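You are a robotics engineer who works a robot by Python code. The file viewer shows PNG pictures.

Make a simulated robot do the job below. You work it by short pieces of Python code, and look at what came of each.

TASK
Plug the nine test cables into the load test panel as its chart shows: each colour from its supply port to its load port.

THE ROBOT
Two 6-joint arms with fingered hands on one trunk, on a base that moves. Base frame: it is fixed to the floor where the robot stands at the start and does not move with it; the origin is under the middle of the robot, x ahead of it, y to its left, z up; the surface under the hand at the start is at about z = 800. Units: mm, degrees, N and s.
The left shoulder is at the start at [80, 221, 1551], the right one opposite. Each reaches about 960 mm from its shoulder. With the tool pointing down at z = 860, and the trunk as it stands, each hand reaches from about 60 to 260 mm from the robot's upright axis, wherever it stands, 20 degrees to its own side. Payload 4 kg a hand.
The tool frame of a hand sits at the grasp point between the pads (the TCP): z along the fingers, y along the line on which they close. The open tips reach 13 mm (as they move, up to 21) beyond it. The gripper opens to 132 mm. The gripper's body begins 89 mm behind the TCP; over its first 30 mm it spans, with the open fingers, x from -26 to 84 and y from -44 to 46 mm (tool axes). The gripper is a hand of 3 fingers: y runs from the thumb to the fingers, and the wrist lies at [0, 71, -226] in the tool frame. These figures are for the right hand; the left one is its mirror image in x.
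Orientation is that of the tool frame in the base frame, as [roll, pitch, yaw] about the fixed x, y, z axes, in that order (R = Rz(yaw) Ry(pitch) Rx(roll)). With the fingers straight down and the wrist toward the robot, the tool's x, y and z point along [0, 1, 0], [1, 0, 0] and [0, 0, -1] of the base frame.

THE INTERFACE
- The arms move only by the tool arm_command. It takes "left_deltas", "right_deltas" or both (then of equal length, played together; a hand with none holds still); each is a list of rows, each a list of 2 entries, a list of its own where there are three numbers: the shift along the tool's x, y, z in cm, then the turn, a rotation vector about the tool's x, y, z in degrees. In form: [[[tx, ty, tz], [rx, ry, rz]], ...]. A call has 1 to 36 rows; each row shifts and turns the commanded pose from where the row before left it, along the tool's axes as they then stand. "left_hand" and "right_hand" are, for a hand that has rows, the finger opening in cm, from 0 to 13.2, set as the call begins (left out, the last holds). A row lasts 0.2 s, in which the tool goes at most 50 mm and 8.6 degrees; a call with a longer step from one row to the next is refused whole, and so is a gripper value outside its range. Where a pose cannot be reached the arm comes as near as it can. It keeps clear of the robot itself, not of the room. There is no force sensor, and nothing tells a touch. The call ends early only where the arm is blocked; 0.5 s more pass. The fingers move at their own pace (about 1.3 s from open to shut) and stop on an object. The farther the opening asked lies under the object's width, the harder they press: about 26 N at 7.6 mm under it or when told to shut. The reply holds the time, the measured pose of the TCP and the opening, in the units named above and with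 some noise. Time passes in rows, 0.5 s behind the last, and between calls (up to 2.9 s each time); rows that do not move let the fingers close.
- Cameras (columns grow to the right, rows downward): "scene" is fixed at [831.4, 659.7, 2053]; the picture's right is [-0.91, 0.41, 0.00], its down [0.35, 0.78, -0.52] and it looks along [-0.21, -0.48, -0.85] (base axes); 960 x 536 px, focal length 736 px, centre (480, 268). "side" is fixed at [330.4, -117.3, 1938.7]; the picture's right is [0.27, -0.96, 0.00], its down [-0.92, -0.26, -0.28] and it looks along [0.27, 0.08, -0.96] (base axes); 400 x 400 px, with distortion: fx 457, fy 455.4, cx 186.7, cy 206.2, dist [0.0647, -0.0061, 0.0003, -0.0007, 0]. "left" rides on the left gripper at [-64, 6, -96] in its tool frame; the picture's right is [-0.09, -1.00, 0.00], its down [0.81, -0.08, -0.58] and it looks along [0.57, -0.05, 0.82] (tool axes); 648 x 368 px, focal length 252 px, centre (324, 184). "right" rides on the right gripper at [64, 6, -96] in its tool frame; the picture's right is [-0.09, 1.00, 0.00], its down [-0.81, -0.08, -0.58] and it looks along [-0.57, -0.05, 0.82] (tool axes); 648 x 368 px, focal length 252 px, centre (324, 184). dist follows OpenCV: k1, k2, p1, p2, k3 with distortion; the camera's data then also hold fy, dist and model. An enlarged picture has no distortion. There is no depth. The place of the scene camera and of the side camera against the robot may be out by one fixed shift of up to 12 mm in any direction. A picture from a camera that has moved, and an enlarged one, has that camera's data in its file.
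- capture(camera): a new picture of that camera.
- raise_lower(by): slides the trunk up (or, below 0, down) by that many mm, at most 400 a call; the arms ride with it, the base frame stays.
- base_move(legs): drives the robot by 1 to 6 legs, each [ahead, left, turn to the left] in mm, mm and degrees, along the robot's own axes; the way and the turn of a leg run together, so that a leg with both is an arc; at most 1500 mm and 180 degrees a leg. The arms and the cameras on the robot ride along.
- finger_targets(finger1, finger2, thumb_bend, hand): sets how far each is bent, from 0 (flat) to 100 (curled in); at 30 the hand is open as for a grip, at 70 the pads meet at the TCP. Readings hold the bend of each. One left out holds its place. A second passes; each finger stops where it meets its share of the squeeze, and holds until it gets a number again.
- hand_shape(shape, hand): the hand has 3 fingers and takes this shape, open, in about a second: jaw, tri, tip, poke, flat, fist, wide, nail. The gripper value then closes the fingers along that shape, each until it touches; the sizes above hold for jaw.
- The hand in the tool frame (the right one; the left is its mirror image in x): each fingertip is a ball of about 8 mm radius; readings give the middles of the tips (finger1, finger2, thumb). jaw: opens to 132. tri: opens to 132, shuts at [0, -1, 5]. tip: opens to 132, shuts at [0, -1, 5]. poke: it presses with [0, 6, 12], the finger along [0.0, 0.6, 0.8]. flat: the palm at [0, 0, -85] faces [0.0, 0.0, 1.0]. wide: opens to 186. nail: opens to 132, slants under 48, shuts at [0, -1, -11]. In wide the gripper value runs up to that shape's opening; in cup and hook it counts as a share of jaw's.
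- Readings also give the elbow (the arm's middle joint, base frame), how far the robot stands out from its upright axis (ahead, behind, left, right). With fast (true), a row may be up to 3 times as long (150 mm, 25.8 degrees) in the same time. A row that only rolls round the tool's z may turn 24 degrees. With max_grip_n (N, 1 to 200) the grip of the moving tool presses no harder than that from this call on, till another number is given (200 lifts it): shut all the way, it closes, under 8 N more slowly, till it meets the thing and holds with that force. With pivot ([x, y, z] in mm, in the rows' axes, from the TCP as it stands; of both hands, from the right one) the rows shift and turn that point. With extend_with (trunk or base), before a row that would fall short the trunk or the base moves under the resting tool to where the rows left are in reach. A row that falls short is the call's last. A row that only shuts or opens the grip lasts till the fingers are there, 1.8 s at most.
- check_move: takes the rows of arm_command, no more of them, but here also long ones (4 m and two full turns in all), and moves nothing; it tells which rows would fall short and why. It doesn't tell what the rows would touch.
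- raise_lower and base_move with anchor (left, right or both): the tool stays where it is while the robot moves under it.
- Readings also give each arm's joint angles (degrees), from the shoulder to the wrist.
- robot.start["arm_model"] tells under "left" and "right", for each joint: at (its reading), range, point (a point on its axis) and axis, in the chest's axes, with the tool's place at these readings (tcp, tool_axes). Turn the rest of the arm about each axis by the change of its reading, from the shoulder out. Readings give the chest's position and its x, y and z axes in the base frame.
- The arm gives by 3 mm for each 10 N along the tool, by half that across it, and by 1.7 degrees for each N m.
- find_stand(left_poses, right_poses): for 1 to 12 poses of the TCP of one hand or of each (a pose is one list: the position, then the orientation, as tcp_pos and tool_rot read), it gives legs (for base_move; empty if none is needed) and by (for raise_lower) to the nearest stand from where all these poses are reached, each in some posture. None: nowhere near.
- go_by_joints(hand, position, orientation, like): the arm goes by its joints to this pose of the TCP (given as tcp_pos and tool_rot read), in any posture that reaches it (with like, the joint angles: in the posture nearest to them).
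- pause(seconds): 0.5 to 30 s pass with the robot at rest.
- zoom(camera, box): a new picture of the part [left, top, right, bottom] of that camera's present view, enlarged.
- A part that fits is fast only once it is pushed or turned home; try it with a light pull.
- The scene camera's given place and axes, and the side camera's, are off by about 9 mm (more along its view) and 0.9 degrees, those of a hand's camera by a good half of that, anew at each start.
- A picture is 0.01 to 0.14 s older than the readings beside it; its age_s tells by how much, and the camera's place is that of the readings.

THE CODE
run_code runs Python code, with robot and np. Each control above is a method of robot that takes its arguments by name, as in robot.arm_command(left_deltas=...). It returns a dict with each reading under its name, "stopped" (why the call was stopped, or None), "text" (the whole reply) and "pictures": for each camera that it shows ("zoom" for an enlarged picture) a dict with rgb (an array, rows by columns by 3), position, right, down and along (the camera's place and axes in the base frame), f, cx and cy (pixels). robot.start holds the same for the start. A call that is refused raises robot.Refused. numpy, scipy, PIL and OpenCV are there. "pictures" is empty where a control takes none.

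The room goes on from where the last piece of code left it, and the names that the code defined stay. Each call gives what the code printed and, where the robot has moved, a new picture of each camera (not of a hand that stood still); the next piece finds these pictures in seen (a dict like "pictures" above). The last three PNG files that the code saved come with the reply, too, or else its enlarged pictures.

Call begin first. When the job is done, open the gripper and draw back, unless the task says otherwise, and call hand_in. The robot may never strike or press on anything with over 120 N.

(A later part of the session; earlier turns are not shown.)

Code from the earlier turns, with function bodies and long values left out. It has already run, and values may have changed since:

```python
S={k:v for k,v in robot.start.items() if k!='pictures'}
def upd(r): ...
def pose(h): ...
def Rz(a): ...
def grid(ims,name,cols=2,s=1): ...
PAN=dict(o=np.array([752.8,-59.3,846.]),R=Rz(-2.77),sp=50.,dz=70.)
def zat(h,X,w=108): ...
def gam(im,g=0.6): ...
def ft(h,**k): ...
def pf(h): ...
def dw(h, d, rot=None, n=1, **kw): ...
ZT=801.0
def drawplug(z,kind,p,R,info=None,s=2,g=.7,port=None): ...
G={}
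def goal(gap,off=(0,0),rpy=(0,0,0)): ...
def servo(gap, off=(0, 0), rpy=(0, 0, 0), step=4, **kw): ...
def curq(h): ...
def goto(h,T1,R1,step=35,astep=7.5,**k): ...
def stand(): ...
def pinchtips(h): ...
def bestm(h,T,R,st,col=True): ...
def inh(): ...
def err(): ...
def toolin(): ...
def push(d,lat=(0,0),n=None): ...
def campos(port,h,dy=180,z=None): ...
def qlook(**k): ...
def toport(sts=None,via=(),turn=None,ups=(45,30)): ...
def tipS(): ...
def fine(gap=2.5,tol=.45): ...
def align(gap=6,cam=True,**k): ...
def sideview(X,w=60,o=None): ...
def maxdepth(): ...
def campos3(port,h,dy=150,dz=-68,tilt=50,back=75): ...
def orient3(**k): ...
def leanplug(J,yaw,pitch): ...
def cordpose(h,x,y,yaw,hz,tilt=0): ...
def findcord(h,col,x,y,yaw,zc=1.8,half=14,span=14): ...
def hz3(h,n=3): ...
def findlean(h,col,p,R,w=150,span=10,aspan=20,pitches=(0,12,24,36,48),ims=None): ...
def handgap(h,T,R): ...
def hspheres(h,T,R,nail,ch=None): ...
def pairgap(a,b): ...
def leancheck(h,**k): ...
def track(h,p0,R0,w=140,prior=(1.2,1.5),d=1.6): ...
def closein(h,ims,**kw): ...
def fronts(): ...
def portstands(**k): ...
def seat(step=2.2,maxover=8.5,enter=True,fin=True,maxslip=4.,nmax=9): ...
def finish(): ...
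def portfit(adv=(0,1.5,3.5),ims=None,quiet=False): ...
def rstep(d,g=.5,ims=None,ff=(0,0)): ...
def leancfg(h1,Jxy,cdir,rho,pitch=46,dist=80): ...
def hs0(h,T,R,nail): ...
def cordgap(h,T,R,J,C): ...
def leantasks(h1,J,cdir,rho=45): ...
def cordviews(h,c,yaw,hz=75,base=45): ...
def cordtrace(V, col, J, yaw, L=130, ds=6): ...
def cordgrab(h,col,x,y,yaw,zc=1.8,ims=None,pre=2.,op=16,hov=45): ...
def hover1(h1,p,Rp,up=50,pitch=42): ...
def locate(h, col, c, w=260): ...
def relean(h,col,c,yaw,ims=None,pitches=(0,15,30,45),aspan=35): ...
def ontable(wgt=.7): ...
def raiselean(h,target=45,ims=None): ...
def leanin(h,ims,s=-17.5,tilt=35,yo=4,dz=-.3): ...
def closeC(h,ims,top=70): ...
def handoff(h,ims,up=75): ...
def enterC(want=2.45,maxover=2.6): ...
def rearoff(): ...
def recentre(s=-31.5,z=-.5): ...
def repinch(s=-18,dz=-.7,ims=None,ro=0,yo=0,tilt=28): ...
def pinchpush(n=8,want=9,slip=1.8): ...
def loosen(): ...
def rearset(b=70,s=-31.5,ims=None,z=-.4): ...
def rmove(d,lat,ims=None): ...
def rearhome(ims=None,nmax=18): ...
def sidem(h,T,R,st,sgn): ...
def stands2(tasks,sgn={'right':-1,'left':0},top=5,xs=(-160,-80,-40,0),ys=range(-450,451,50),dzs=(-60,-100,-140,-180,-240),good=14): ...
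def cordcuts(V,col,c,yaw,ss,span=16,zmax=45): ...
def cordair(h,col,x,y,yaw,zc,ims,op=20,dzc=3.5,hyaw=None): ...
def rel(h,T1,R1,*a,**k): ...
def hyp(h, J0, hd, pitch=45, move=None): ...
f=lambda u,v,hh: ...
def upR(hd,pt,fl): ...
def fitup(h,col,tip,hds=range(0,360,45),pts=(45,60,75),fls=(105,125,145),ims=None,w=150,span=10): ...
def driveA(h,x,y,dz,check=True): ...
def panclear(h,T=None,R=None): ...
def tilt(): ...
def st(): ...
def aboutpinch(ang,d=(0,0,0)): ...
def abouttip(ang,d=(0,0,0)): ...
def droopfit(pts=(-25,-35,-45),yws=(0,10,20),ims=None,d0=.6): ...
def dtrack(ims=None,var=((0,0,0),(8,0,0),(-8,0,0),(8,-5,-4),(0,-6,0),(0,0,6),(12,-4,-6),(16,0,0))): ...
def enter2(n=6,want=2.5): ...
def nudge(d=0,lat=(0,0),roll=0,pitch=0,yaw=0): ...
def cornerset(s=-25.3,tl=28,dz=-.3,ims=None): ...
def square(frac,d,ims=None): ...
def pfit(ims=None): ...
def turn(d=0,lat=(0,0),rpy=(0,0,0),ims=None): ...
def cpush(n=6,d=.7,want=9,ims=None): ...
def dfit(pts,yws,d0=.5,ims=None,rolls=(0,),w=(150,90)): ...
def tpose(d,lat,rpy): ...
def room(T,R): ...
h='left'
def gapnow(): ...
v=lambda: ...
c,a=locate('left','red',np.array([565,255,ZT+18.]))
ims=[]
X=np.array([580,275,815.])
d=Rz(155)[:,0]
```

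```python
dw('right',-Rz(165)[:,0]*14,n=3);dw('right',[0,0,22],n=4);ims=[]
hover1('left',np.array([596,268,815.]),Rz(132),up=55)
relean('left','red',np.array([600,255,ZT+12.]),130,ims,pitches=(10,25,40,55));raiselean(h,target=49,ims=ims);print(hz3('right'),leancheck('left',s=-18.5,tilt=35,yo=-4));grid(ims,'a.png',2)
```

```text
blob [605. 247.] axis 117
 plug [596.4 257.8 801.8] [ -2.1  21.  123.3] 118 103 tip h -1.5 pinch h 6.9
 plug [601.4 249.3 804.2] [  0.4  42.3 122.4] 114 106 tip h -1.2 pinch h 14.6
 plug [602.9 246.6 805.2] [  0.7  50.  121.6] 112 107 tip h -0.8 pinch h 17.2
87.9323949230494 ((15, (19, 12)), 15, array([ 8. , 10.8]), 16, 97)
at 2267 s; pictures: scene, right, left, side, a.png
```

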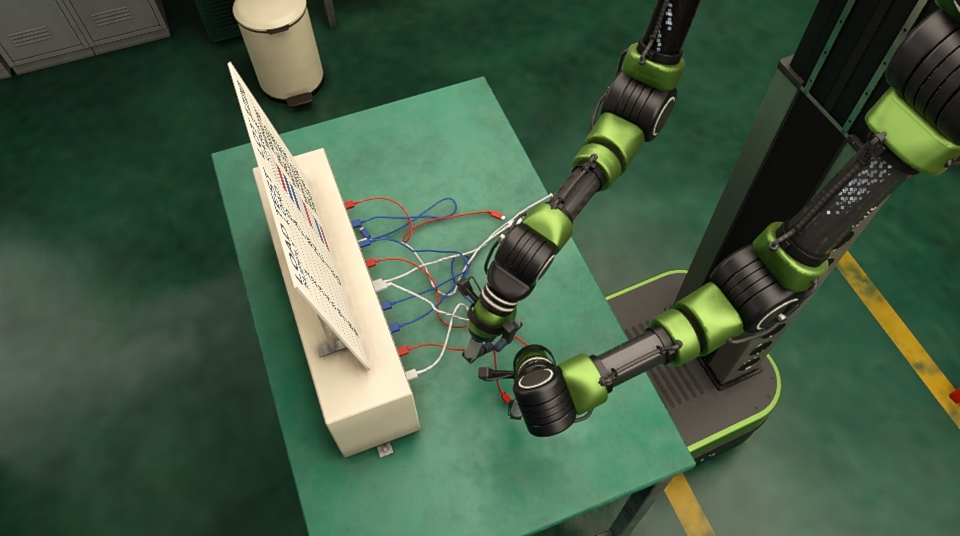

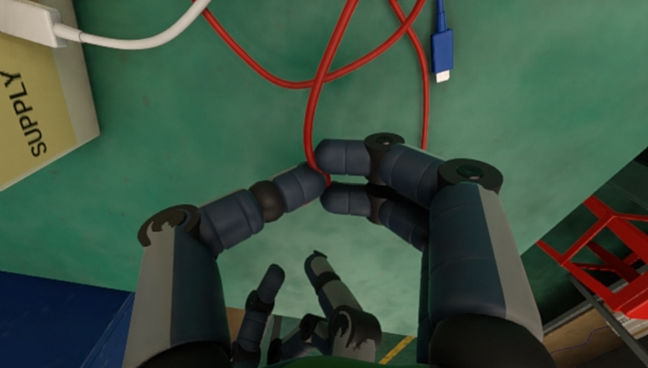

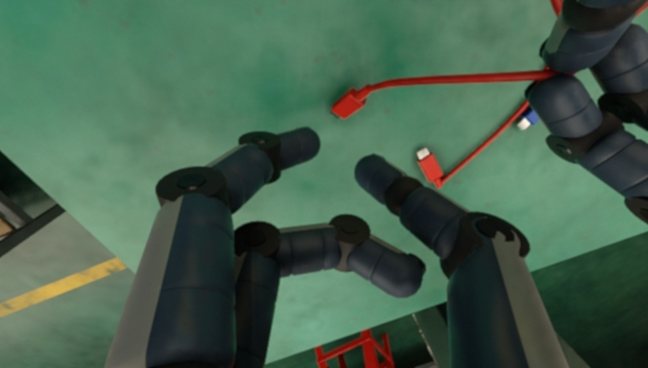

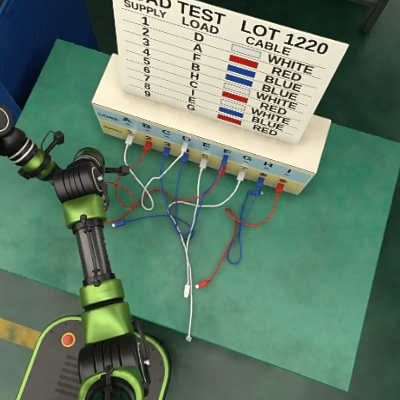

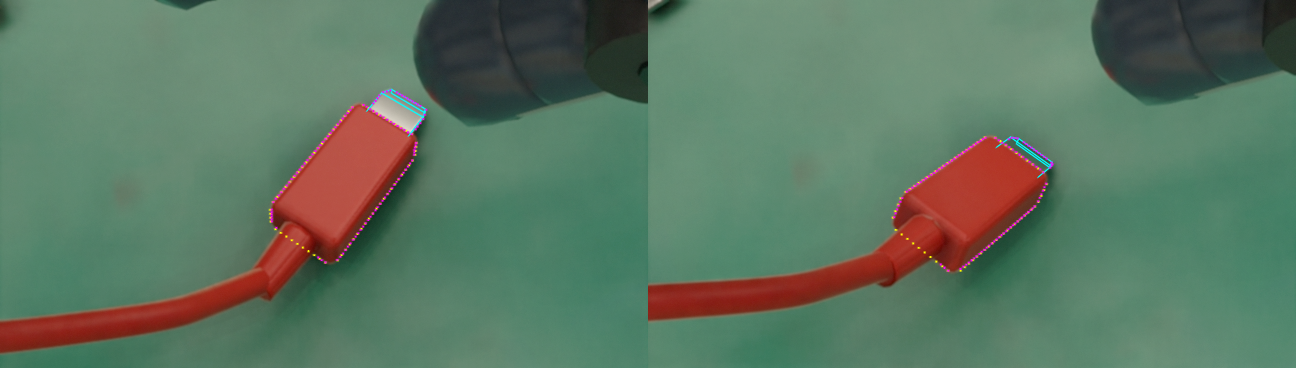

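```python
ims=[];leanin(h,ims,s=-19,tilt=37,dz=-.7)
if closeC(h,ims): handoff(h,ims)
grid(ims,'a.png',2)
```

```text
room ((11, (19, 12)), 15, array([ 8.3, 10.8]), 16, 94)
 plug [603.9 247.5 805. ] [  0.2  49.7 121.5] 112 107 tip h -0.9 pinch h 17.0
 plug [602.9 247.2 805. ] [  0.2  49.7 121.4] 91 81
 plug [604.1 246.2 806.1] [ -0.1  49.2 121. ] 60 51
 err [-0.3 -0.6 -0.8]
 plug [603.  246.9 806.3] [ -0.1  49.3 121.1] 62 56
 err [ 1.2 -0.1 -0.1]
 tips in plug frame [-19.33 -17.95  -1.31] [-20.59  19.54   0.11] [65.0, 100.0, 65.0]
 gaps [17.6, 14.2, 11.5, 9.9, 9.2]
 fit 57 52 turn in hand [10.8 -4.4 -4.5] hand tilt 32 tips [[-21.1, -13.0, -0.6], [-21.2, 11.9, -0.4]]
 fit 61 57 turn in hand [ 0.6 -2.8 -0.4] hand tilt 29 tips [[-19.8, -12.6, -0.9], [-20.0, 12.3, -1.0]]
[68.0, 100.0, 70.0] [[-11.9, 11.1, 5.9], [11.8, -21.1, -44.1], [0.4, -10.5, 4.0]] 9.2 fingers
at 2288 s; pictures: scene, right, left, side, a.png
```

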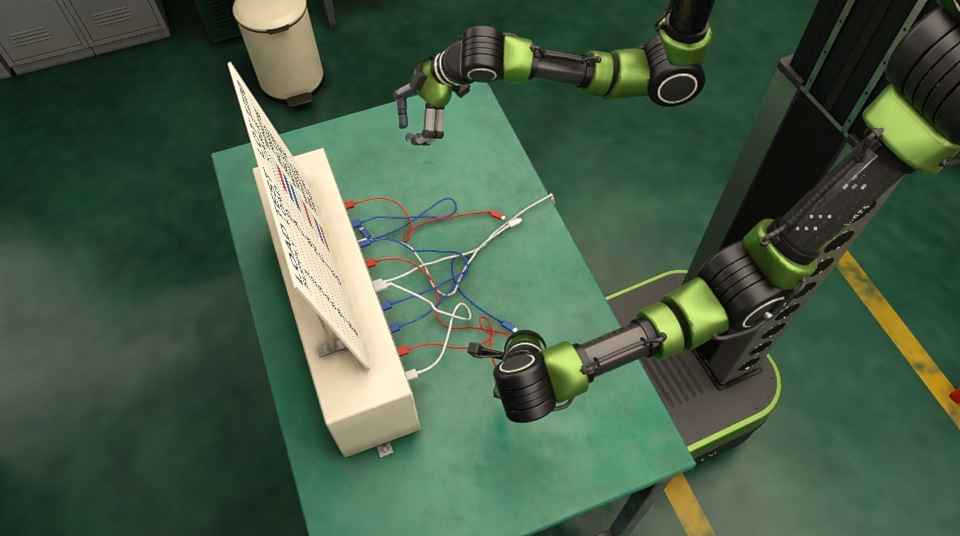

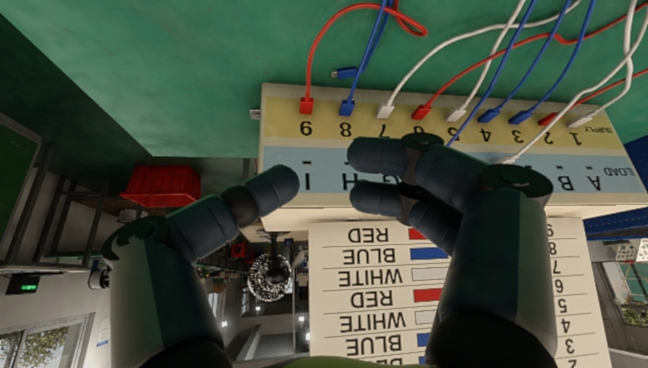

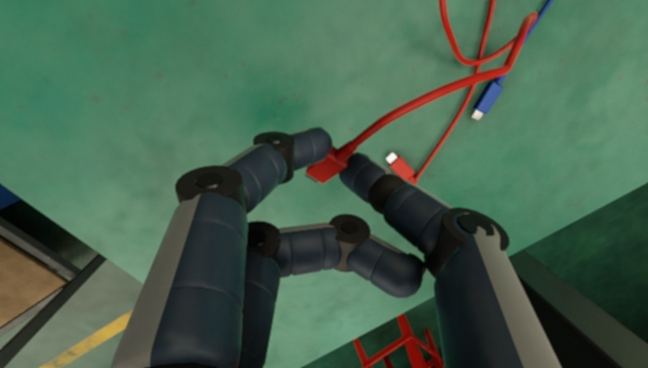

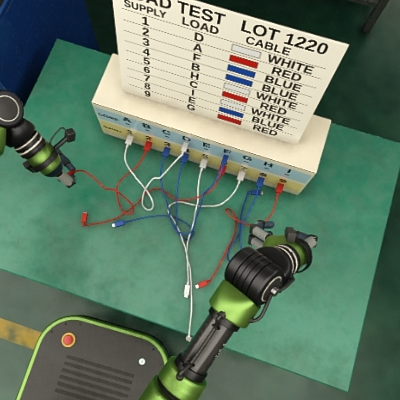

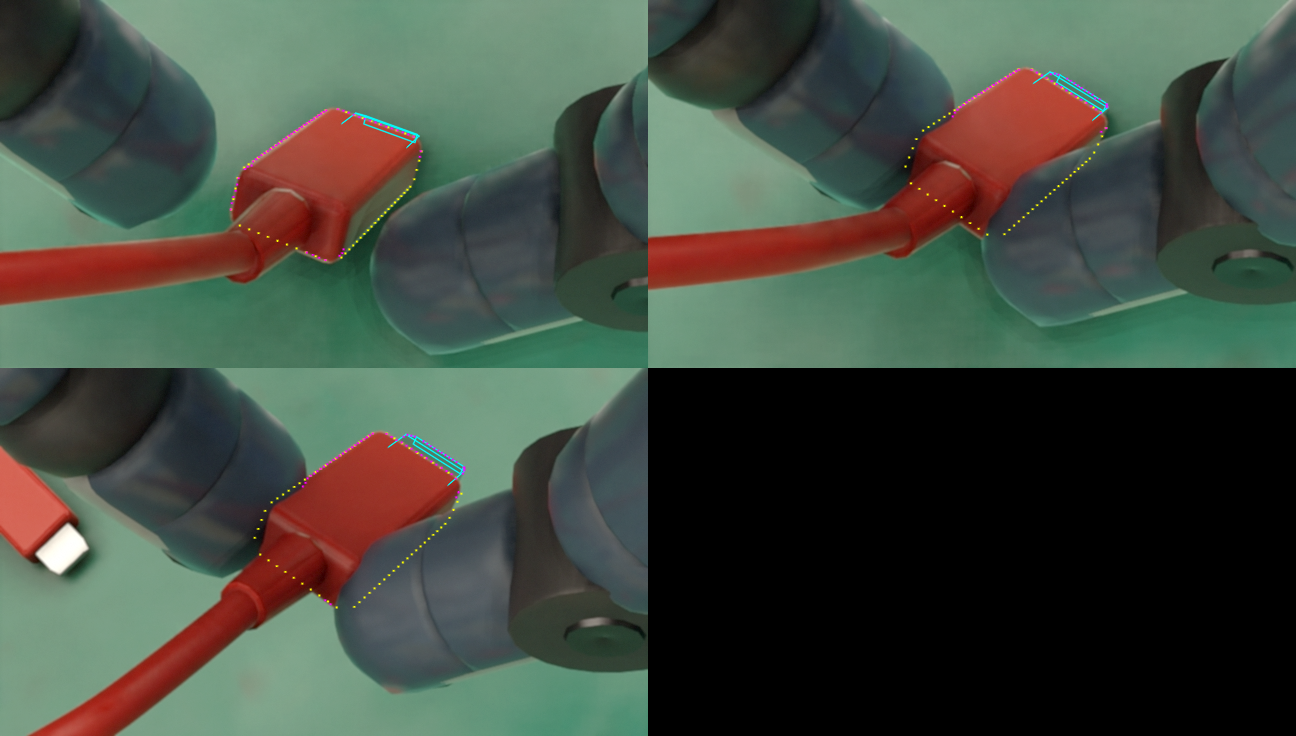

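```python
G['port']='A';s=stand()
for dz in(-62,-100,-130): print(dz,[round(bestm(k,T,R,(s[0],s[1],s[2],dz))) for k,T,R in [(h,*goal(40)),(h,*goal(-5)),campos('A',h)]])
m=[bestm(k,T,R,tuple(s)) for k,T,R in [(h,*goal(40)),(h,*goal(-5)),campos('A',h)]]
if min(m)<12: driveA(h,s[0],s[1],-100)
toport(sts=[tuple(stand())],via=[np.array([625,220,915.])]);align(gap=4)
```

```text
-62 [19, 25, 15]
-100 [13, 19, 19]
-130 [9, 14, 21]
 to stand (np.float64(48.6), np.float64(119.7), np.float64(0.2), np.float64(-62.299999999999955))
 fit 57 49 0.026 shift in hand [ 0.31 -0.26 -0.73] [-1.24  0.65  1.21] hand tilt 30
 tips in plug frame [-19.43 -12.19  -1.65] [-18.82  11.55  -1.34] [67.0, 100.0, 70.0]
[67.0, 100.0, 70.0] [[-11.7, 11.4, 7.2], [11.8, -21.1, -44.1], [0.2, -9.1, 5.7]] 9.3 fingers
 fit 123 75 0.035 shift in hand [-0.35 -0.2   0.31] [1.64 0.76 0.07] 
 tip rel. port (in,left,up) [-39.52  -0.69   3.1 ] rpy [0.38 1.14 1.16]
 fit 117 105 0.044 shift in hand [-0.07  0.09  0.04] [-1.47 -0.77 -0.17] 
 tip rel. port (in,left,up) [-9.88 -0.   -0.58] rpy [-1.43 -0.52 -0.12]
 fit 111 90 0.046 shift in hand [-0.03 -0.02  0.06] [-0.62 -1.43 -0.77] 
 tip rel. port (in,left,up) [-3.83 -0.95  0.89] rpy [-0.94 -1.76 -0.89]
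at 2301 s; pictures: scene, right, left, side, a.png
```

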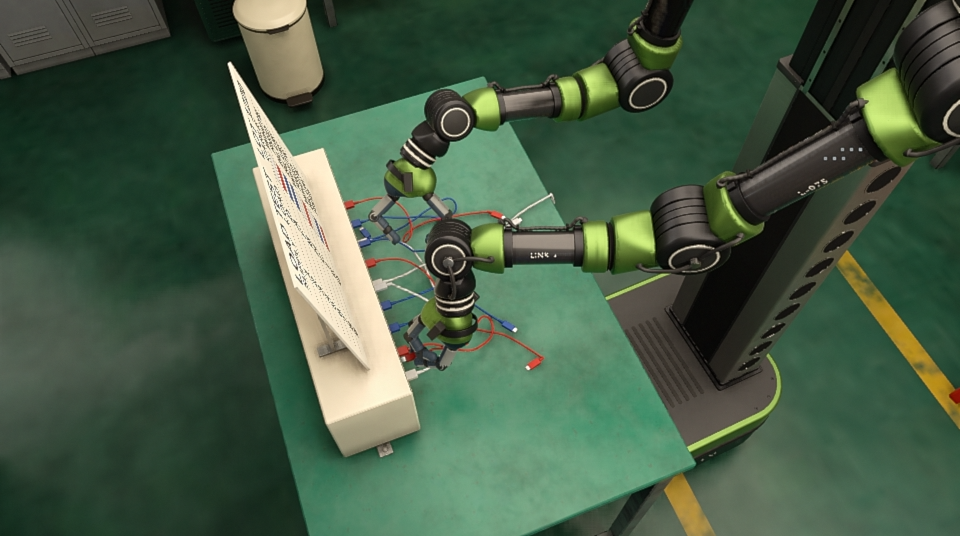

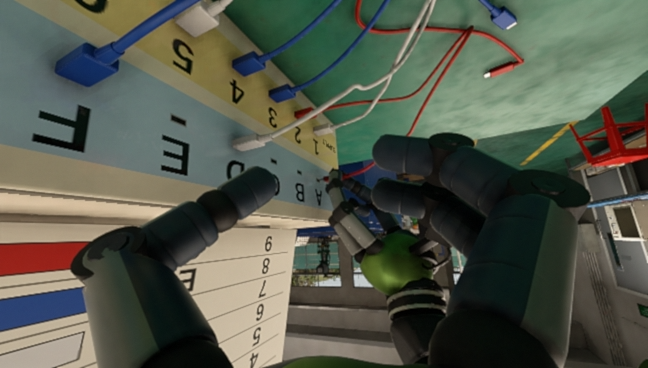

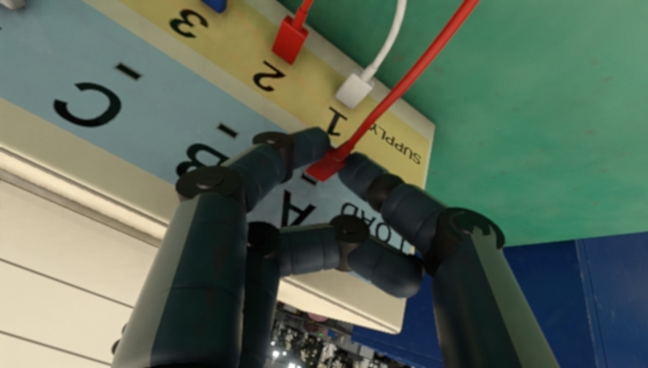

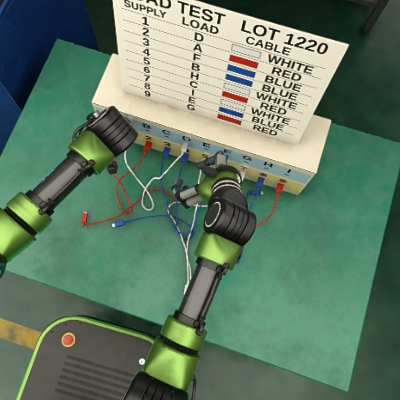

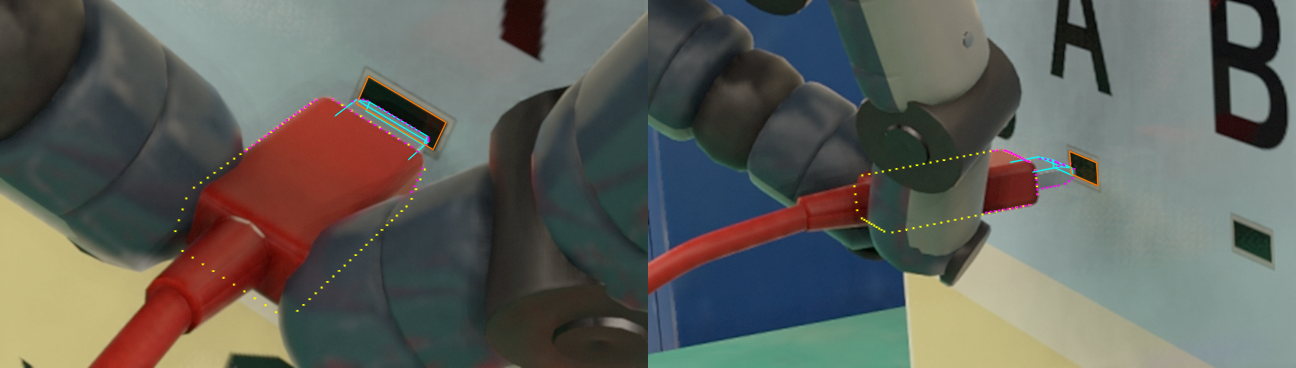

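```python
ok=fine(gap=2.,tol=.35);st();pf(h)
e,a=err()
if ok:
    G['t0']=toolin();d=2.4-e[0];push(d,(-e[1]*.5,-e[2]*.5),n=5);G['cum']=d;G['lat']=np.zeros(2);G['p']=G['p']+PAN['R'][:,0]*(d-1);ims=[];pfit(ims);G['over']=G['cum']-(toolin()-G['t0'])[0];print('over',G['over']);pf(h);grid(ims,'a.png',2)
```

```text
fine [-2.53  0.49 -0.03] [ 0.48 -0.13  0.28]
 fine [-3.46 -0.07 -0.11] [-0.04 -0.11 -0.03]
 fine [-0.76  0.18  0.31] [-0.08  1.03 -0.02]
 tip [-0.76  0.18  0.31] rpy [-0.1  1.  -0. ] tilt 29.3 pinch [-18.8  -0.5  -1.2] 9.3 clear (np.float64(14.5), 5)
[67.0, 100.0, 70.0] [[-11.7, 11.4, 7.2], [11.8, -21.1, -44.1], [0.2, -9.1, 5.7]] 9.3 fingers
  reg right B1'B'C2' [-0.29  1.18  0.26  0.01 -0.07 -0.09] res 5.0
 inl 66 tip [ 0.26  0.38 -0.03] rpy [0.6 2.1 0.7] tips [[-19.3, -12.0, -1.3], [-18.1, 12.3, -1.5]] 9.3
over 1.4084705613003852
[67.0, 100.0, 70.0] [[-12.0, 11.2, 6.1], [11.8, -21.1, -44.1], [0.5, -9.7, 5.1]] 9.3 fingers
at 2305 s; pictures: scene, left, side, a.png
```

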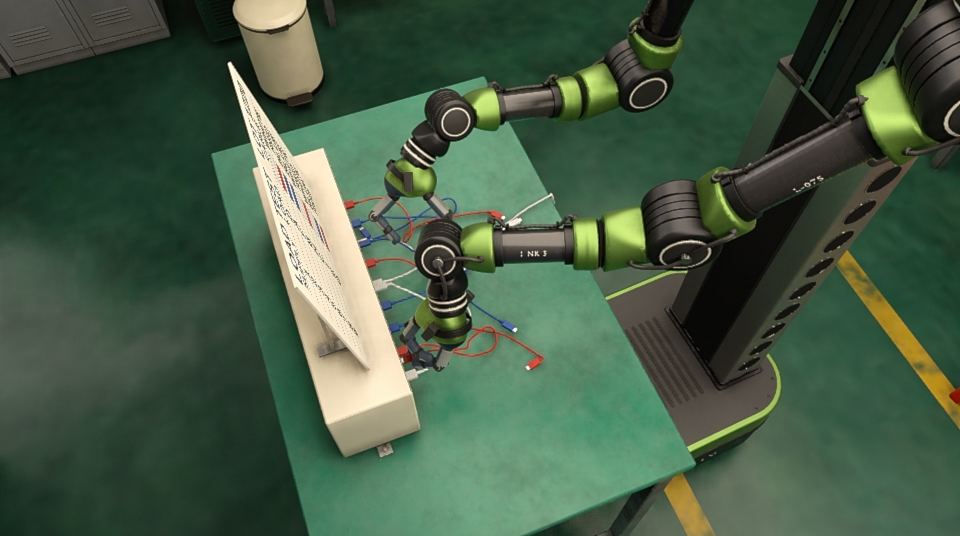

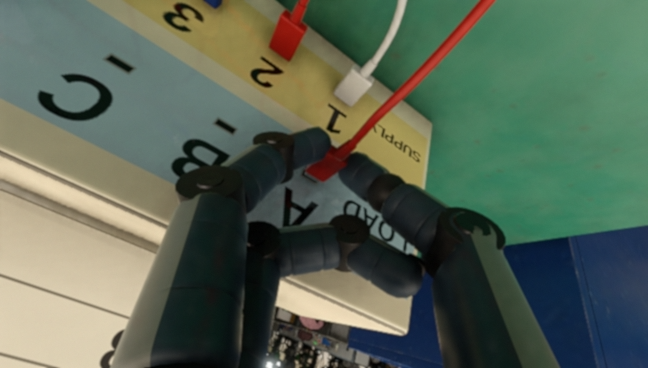

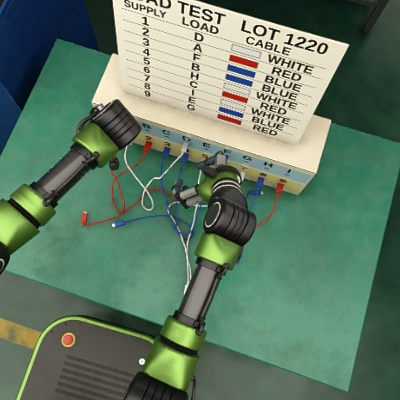

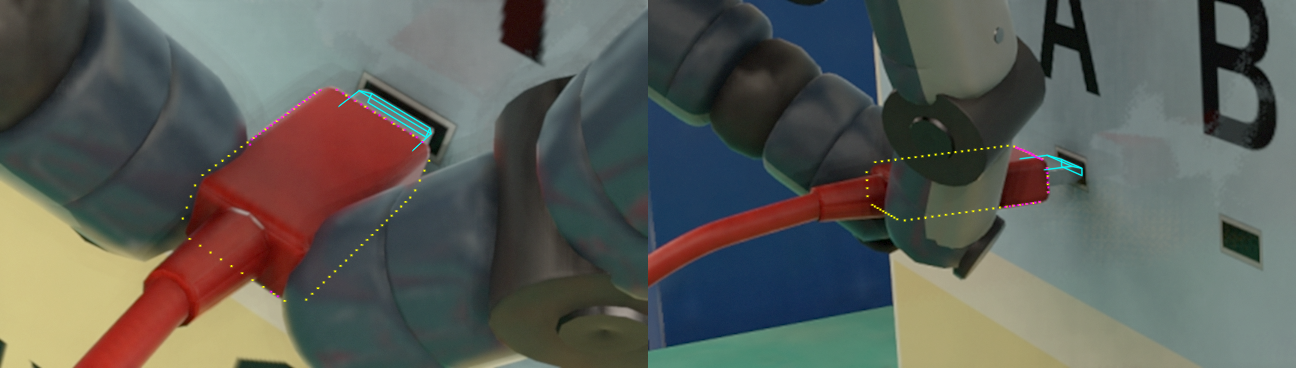

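```python
def pm(d,lat=(0,0),ims=None,n=3):
    lat=np.array(lat,float);push(d,lat,n=n);G['cum']+=d;G['lat']=G['lat']+lat;e,a=pfit(ims);G['over']=G['cum']-(toolin()-G['t0'])[0];f=pinchtips(G['h']);print('    over %.1f lat'%G['over'],np.round(G['lat'],1),'finger y %.1f'%np.mean(f,0)[1]);return e,a
ims=[];pm(0,(-.9,-.2),ims);grid(ims,'a.png',2)
```

```text
reg right B1'B'C2' [-0.41  1.15  0.21  0.01 -0.07 -0.1 ] res 4.6
 inl 65 tip [0.47 0.39 0.  ] rpy [0.5 2.2 1.8] tips [[-19.3, -12.1, -1.3], [-17.7, 12.2, -1.4]] 9.3
    over 1.1 lat [-0.9 -0.2] finger y 2.7
at 2306 s; pictures: scene, side, a.png
```

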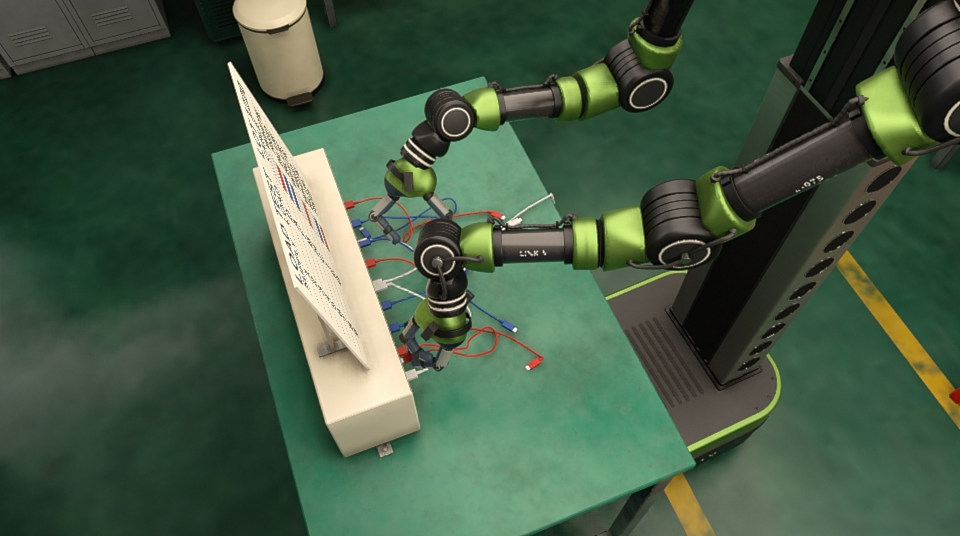

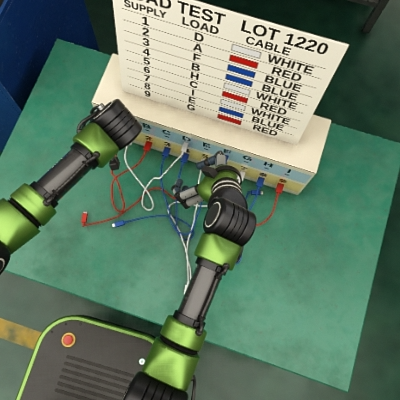

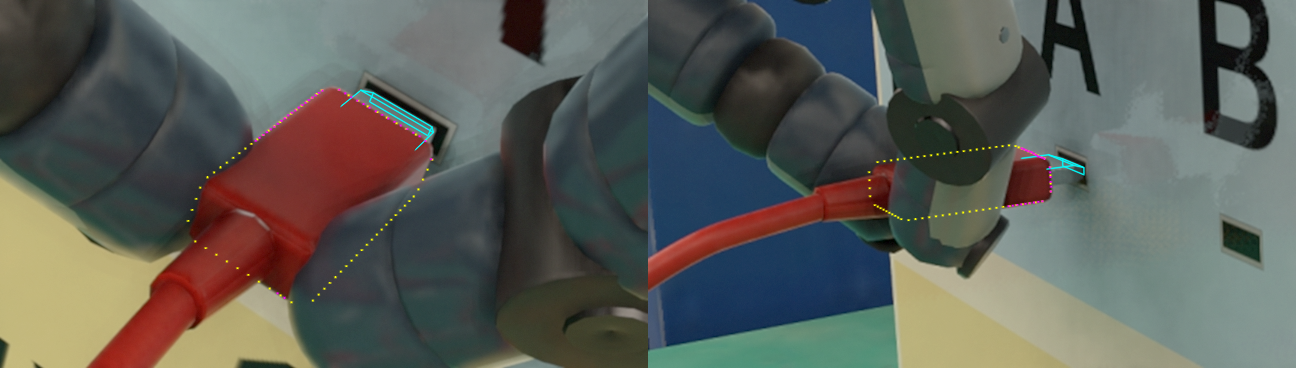

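```python
def lk(): qlook(slip=True,rngs=(1.6,1.2,.8,.5,.35,.3));st();return err()
push(-3.5,(.5,0),n=3);e,a=lk();servo(1.2,off=(-.1,0),step=2);e,a=lk()
if abs(e[1]+.1)>.2 or abs(e[2])>.25: push(.3,(-.1-e[1],-e[2]),n=2);e,a=lk()
```

```text
tip [-0.55  0.09 -0.02] rpy [0.6 0.9 1.6] tilt 29.1 pinch [-19.1   0.1  -1.5] 9.3 clear (np.float64(15.4), 5)
 tip [-2.19 -0.94  0.33] rpy [-1.  -0.7 -2. ] tilt 28.4 pinch [-19.4  -0.4  -0.5] 9.3 clear (np.float64(18.0), 5)
 tip [-1.86 -0.41 -0.78] rpy [-1.  -0.6 -2. ] tilt 28.5 pinch [-19.1  -0.3  -0.7] 9.3 clear (np.float64(17.1), 5)
at 2308 s; pictures: scene, side, a.png
```

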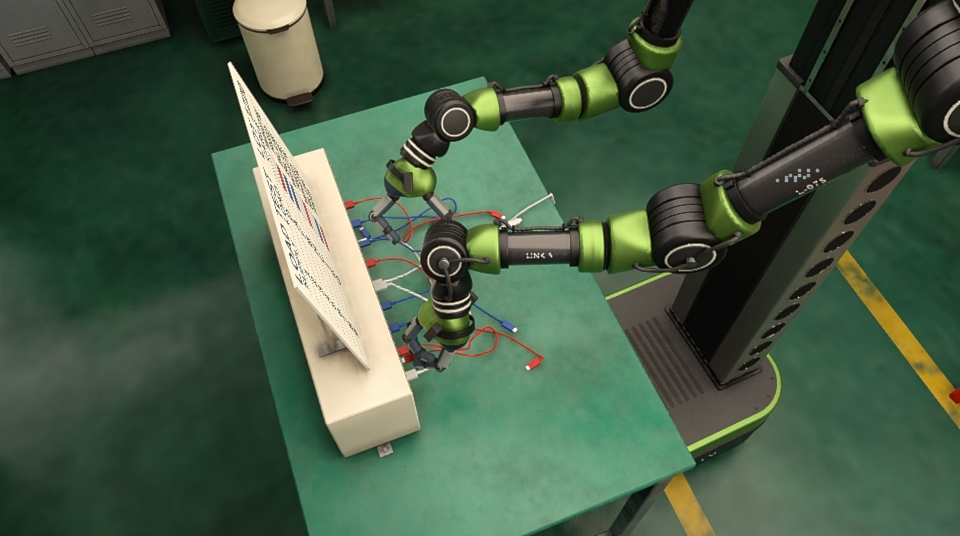

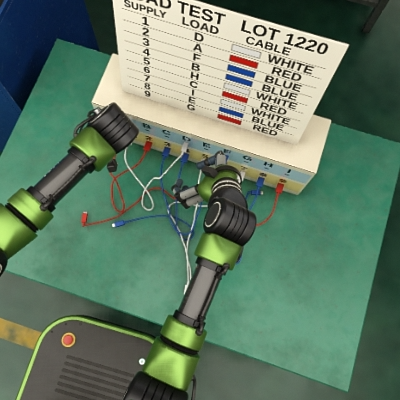

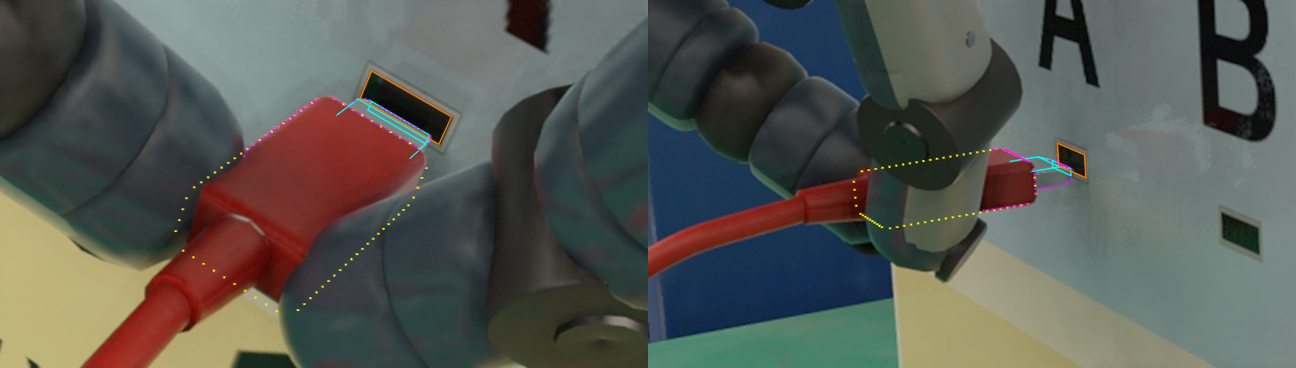

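```python
def enter3(want=2.45,n=9,ims=None,first=2.):
    h=G['h'];s0=tipS()[:,0].mean()
    for k in range(n):
        e,a=err();d=first if k==0 else (1. if G['over']<3 else .6)
        lat=np.array([np.clip(a[2]*.1,-.4,.4)*(abs(a[2])>2.5),np.clip(-a[1]*.12,-.5,.5)*(abs(a[1])>1.5)]);lat=np.clip(G['lat']+lat,-1.5,1.5)-G['lat']
        ro=np.clip(-a[0]*.25,-1.3,1.3)*(abs(a[0])>2.5);G['cum']+=d;G['lat']=G['lat']+lat;e,a=turn(d,lat,(ro,0,0));G['over']=G['cum']-(toolin()-G['t0'])[0];t=tipS().mean(0)
        print('    cum %.1f over %.1f lat'%(G['cum'],G['over']),np.round(G['lat'],1),'finger y %.1f'%np.mean(pinchtips(h),0)[1])
        if e[0]>want or t[0]-s0>3 or np.abs(a[1:]).max()>6 or G['over']>5 or S[h+'_grip_width']<7.6 or abs(t[2])>2: break
    if ims is not None: ims+=[drawplug(z,'C',G['p'],G['R'],G['inf'],s=1) for z in G['zs']]
    return e[0]>want-.15 and np.abs(a[1:]).max()<6
servo(1.,step=2);e,a=lk()
if np.abs(e[1:]).max()>.35: push(.3,(-e[1]*.8,-e[2]*.8),n=2);e,a=lk()
if np.abs(e[1:]).max()<.5:
    G['t0']=toolin();G['cum']=0;G['lat']=np.zeros(2);G['over']=0;ims=[];print(enter3(ims=ims,first=2.5));grid(ims,'a.png',2)
```

```text
tip [-1.41  0.61  0.34] rpy [-0.  -1.2 -0.2] tilt 27.5 pinch [-19.2  -0.3  -0.8] 9.3 clear (np.float64(15.3), 5)
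 tip [-1.43  0.77  0.31] rpy [-0.2 -0.8  0. ] tilt 27.8 pinch [-19.3  -0.4  -0.7] 9.3 clear (np.float64(15.4), 5)
at 2309 s; pictures: scene, side, a.png
```

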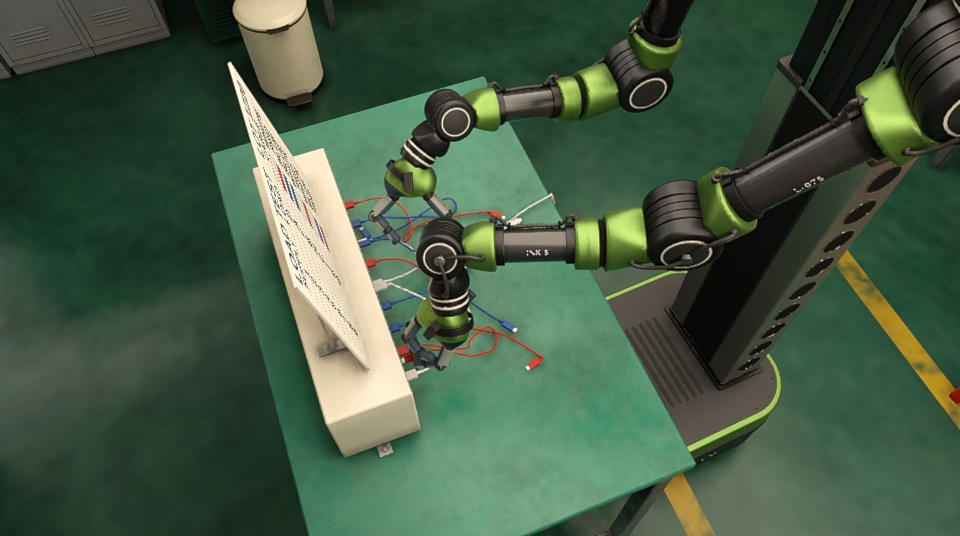

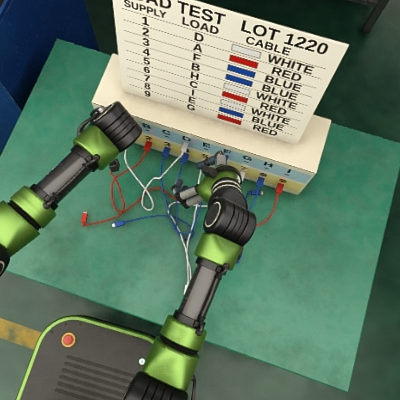

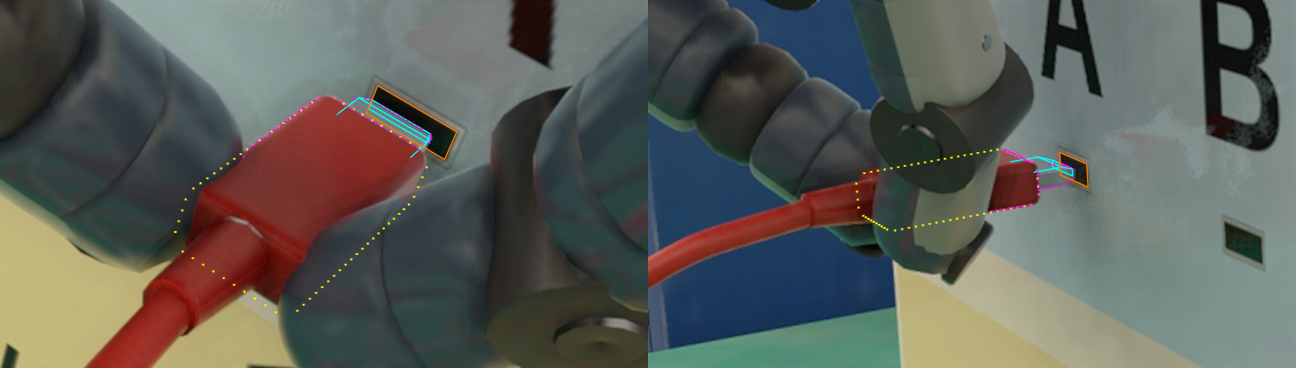

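```python
push(.7,(-.7,-.2),n=2);e,a=lk()
if np.abs(e[1:]).max()>.4: push(.2,(-e[1]*.9,-e[2]*.9),n=2);e,a=lk()
if np.abs(e[1:]).max()<.45:
    G['t0']=toolin();G['cum']=0;G['lat']=np.zeros(2);G['over']=0;ims=[];print(enter3(ims=ims,first=2.5));grid(ims,'a.png',2)
```

```text
tip [-0.71  0.37  0.28] rpy [ 0.  -0.8  1. ] tilt 27.8 pinch [-19.1  -0.4  -0.7] 9.3 clear (np.float64(15.7), 5)
  reg right B1'B'C2' [-0.3   1.18  0.17  0.01 -0.08 -0.09] res 4.8
 inl 64 tip [ 0.41  0.37 -0.02] rpy [0.7 1.2 2.2] tips [[-19.4, -12.2, -1.4], [-17.8, 12.1, -1.4]] 9.3
    cum 2.5 over 0.9 lat [0. 0.] finger y 2.7
  reg right B1'B'C2' [-0.39  1.11  0.19  0.02 -0.07 -0.1 ] res 4.8
 inl 64 tip [ 0.45  0.39 -0.03] rpy [0.7 1.2 2.1] tips [[-19.3, -12.2, -1.4], [-17.8, 12.2, -1.4]] 9.3
    cum 3.5 over 1.8 lat [0. 0.] finger y 2.7
  reg right B1'B'C2' [-0.33  1.22  0.23  0.   -0.07 -0.1 ] res 4.7
 inl 63 tip [ 0.71  0.33 -0.05] rpy [0.6 0.7 1.6] tips [[-19.0, -12.2, -1.4], [-17.6, 12.1, -1.4]] 9.2
    cum 4.5 over 2.2 lat [0. 0.] finger y 2.7
  reg right B1'B'C2' [-0.24  1.33  0.26  0.   -0.06 -0.09] res 5.2
 inl 61 tip [ 0.83  0.39 -0.08] rpy [ 0.5 -0.5  1.3] tips [[-18.8, -12.3, -1.5], [-17.6, 12.1, -1.4]] 9.2
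    cum 5.5 over 3.0 lat [0. 0.] finger y 2.7
  reg right B1'B'C2' [-0.29  1.14  0.26 -0.   -0.08 -0.08] res 4.5
 inl 58 tip [ 1.06  0.36 -0.04] rpy [0.4 0.7 1.3] tips [[-18.5, -12.4, -1.5], [-17.3, 11.9, -1.3]] 9.2
    cum 6.1 over 3.1 lat [0. 0.] finger y 2.7
  reg right B1'B'C2' [-0.34  1.13  0.26  0.01 -0.07 -0.09] res 4.8
 inl 60 tip [ 1.24  0.34 -0.07] rpy [-0.7  0.3 -0.7] tips [[-17.8, -12.0, -2.1], [-18.1, 13.0, -1.4]] 10.3
    cum 6.7 over 2.4 lat [0. 0.] finger y 0.8
  reg right B1'B'C2' [-0.46  0.99  0.23  0.02 -0.1  -0.09] res 4.9
 inl 51 tip [ 1.44  0.33 -0.09] rpy [-1.1 -1.6 -0.5] tips [[-17.0, -12.3, -1.9], [-17.2, 12.7, -1.0]] 10.0
    cum 7.7 over 2.3 lat [0. 0.] finger y 0.8
  reg right B1'B'C2' [-0.38  1.21  0.29 -0.   -0.08 -0.09] res 4.9
 inl 45 tip [ 1.74  0.21 -0.03] rpy [0.6 2.2 0.5] tips [[-16.2, -13.0, -1.9], [-16.0, 11.6, -1.5]] 8.9
    cum 8.7 over 2.1 lat [0.  0.2] finger y 2.0
False
at 2315 s; pictures: scene, left, side, a.png
```

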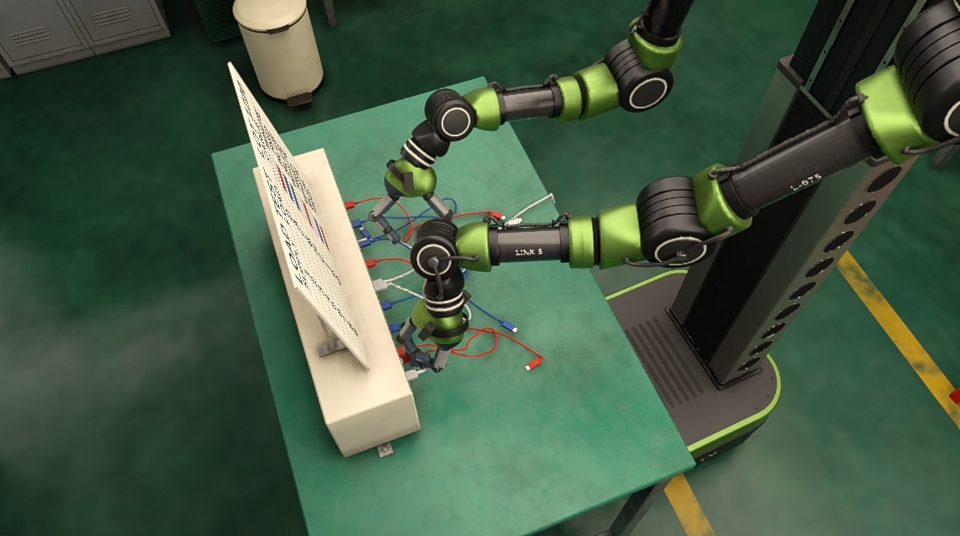

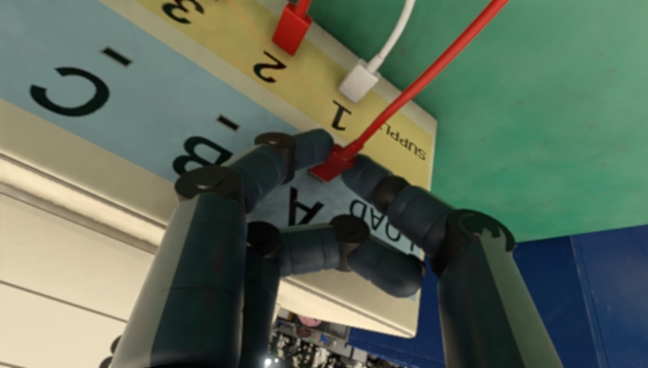

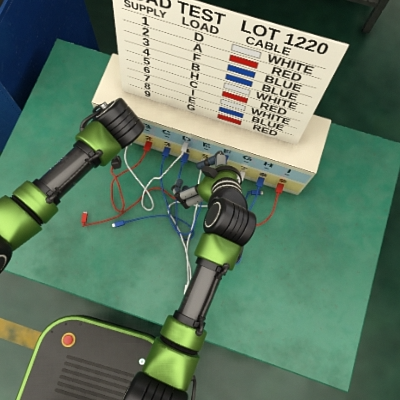

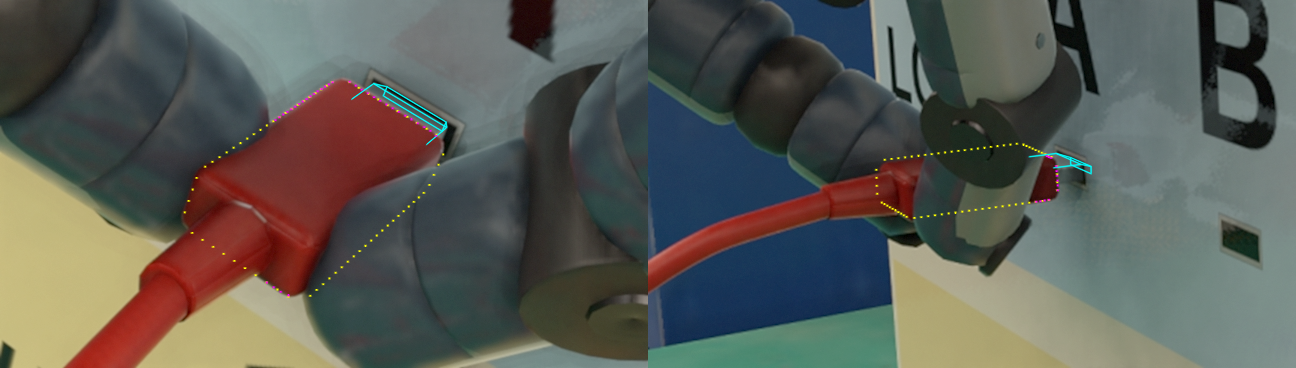

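```python
ims=[]
for k in range(4):
    e,a=err();e,a=pm(.8,(np.clip(a[2]*.1,-.3,.3)*(abs(a[2])>2),np.clip(-a[1]*.12,-.4,.4)*(abs(a[1])>1.5)),n=2);t=tipS().mean(0)
    if e[0]>2.5 or np.abs(a).max()>5 or t[0]>-12.5 or abs(t[2])>2.3 or S[h+'_grip_width']<7.6: break
grid([drawplug(z,'C',G['p'],G['R'],G['inf'],s=1) for z in G['zs']],'a.png',2)
```

```text
reg right B1'B'C2' [-0.38  1.14  0.19  0.02 -0.09 -0.1 ] res 4.7
 inl 44 tip [ 1.81  0.31 -0.01] rpy [1.7 0.7 0.5] tips [[-14.9, -12.7, -2.2], [-15.9, 11.7, -2.3]] 8.8
    over 2.8 lat [ 0.  -0.1] finger y 2.6
  reg right B1'B'C2' [-0.45  0.97  0.23  0.02 -0.09 -0.1 ] res 4.4
 inl 45 tip [ 1.93  0.34 -0.02] rpy [1.6 0.4 0.4] tips [[-14.9, -12.7, -2.2], [-16.0, 11.7, -2.2]] 8.8
    over 3.5 lat [ 0.  -0.1] finger y 2.6
  reg right B1'B'C2' [-0.43  0.66 -0.09  0.01 -0.07 -0.1 ] res 5.0
 inl 41 tip [ 2.52 -0.1  -0.17] rpy [-0.5  0.8 -1.7] tips [[-15.3, -13.0, -2.1], [-16.3, 11.1, -1.6]] 8.8
    over 3.6 lat [ 0.  -0.1] finger y 2.4
at 2317 s; pictures: scene, side, a.png
```

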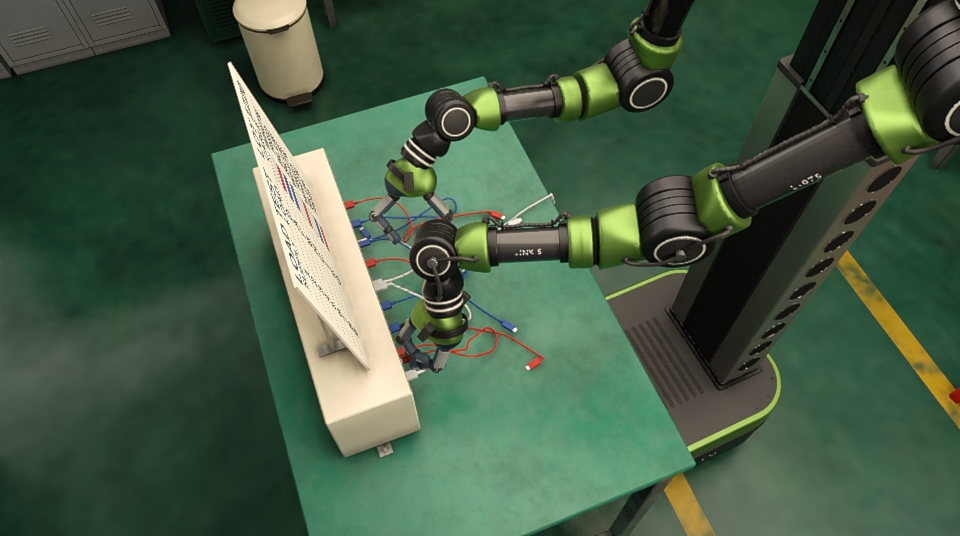

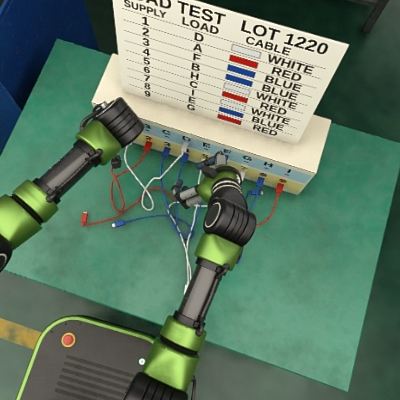

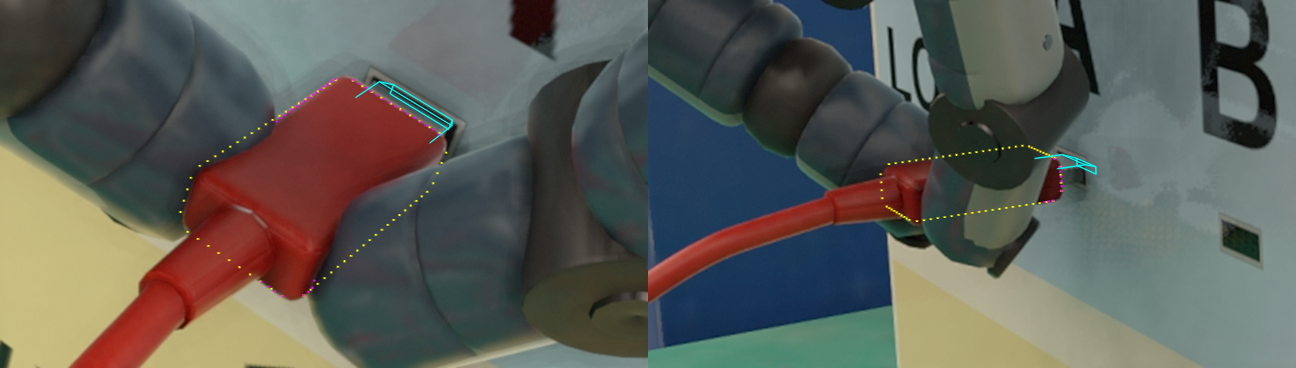

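```python
push(-2.6,(0,0),n=2);pfit();ft(h,finger1=66,thumb_bend=67);ims=[];dfit((-2,-8,-15),(-3,2,7),2.,ims,w=(116,72));st();grid(ims,'a.png',2)
```

```text
inl 45 tip [ 2.59  0.3  -0.11] rpy [-0.9 -1.2 -0.4] tips [[-15.3, -12.7, -1.2], [-16.0, 12.7, -1.7]] 9.4
 inl 50 tip [ 2.9   0.23 -0.35] rpy [-0.6 -0.4 -0.7] tips [[-13.1, -15.8, 0.2], [-15.6, 15.8, -1.1]]
 tip [ 2.9   0.23 -0.35] rpy [-0.6 -0.4 -0.7] tilt 28.2 pinch [-14.4   0.   -0.5] 16.0 clear (np.float64(5.7), 5)
at 2319 s; pictures: scene, left, side, a.png
```

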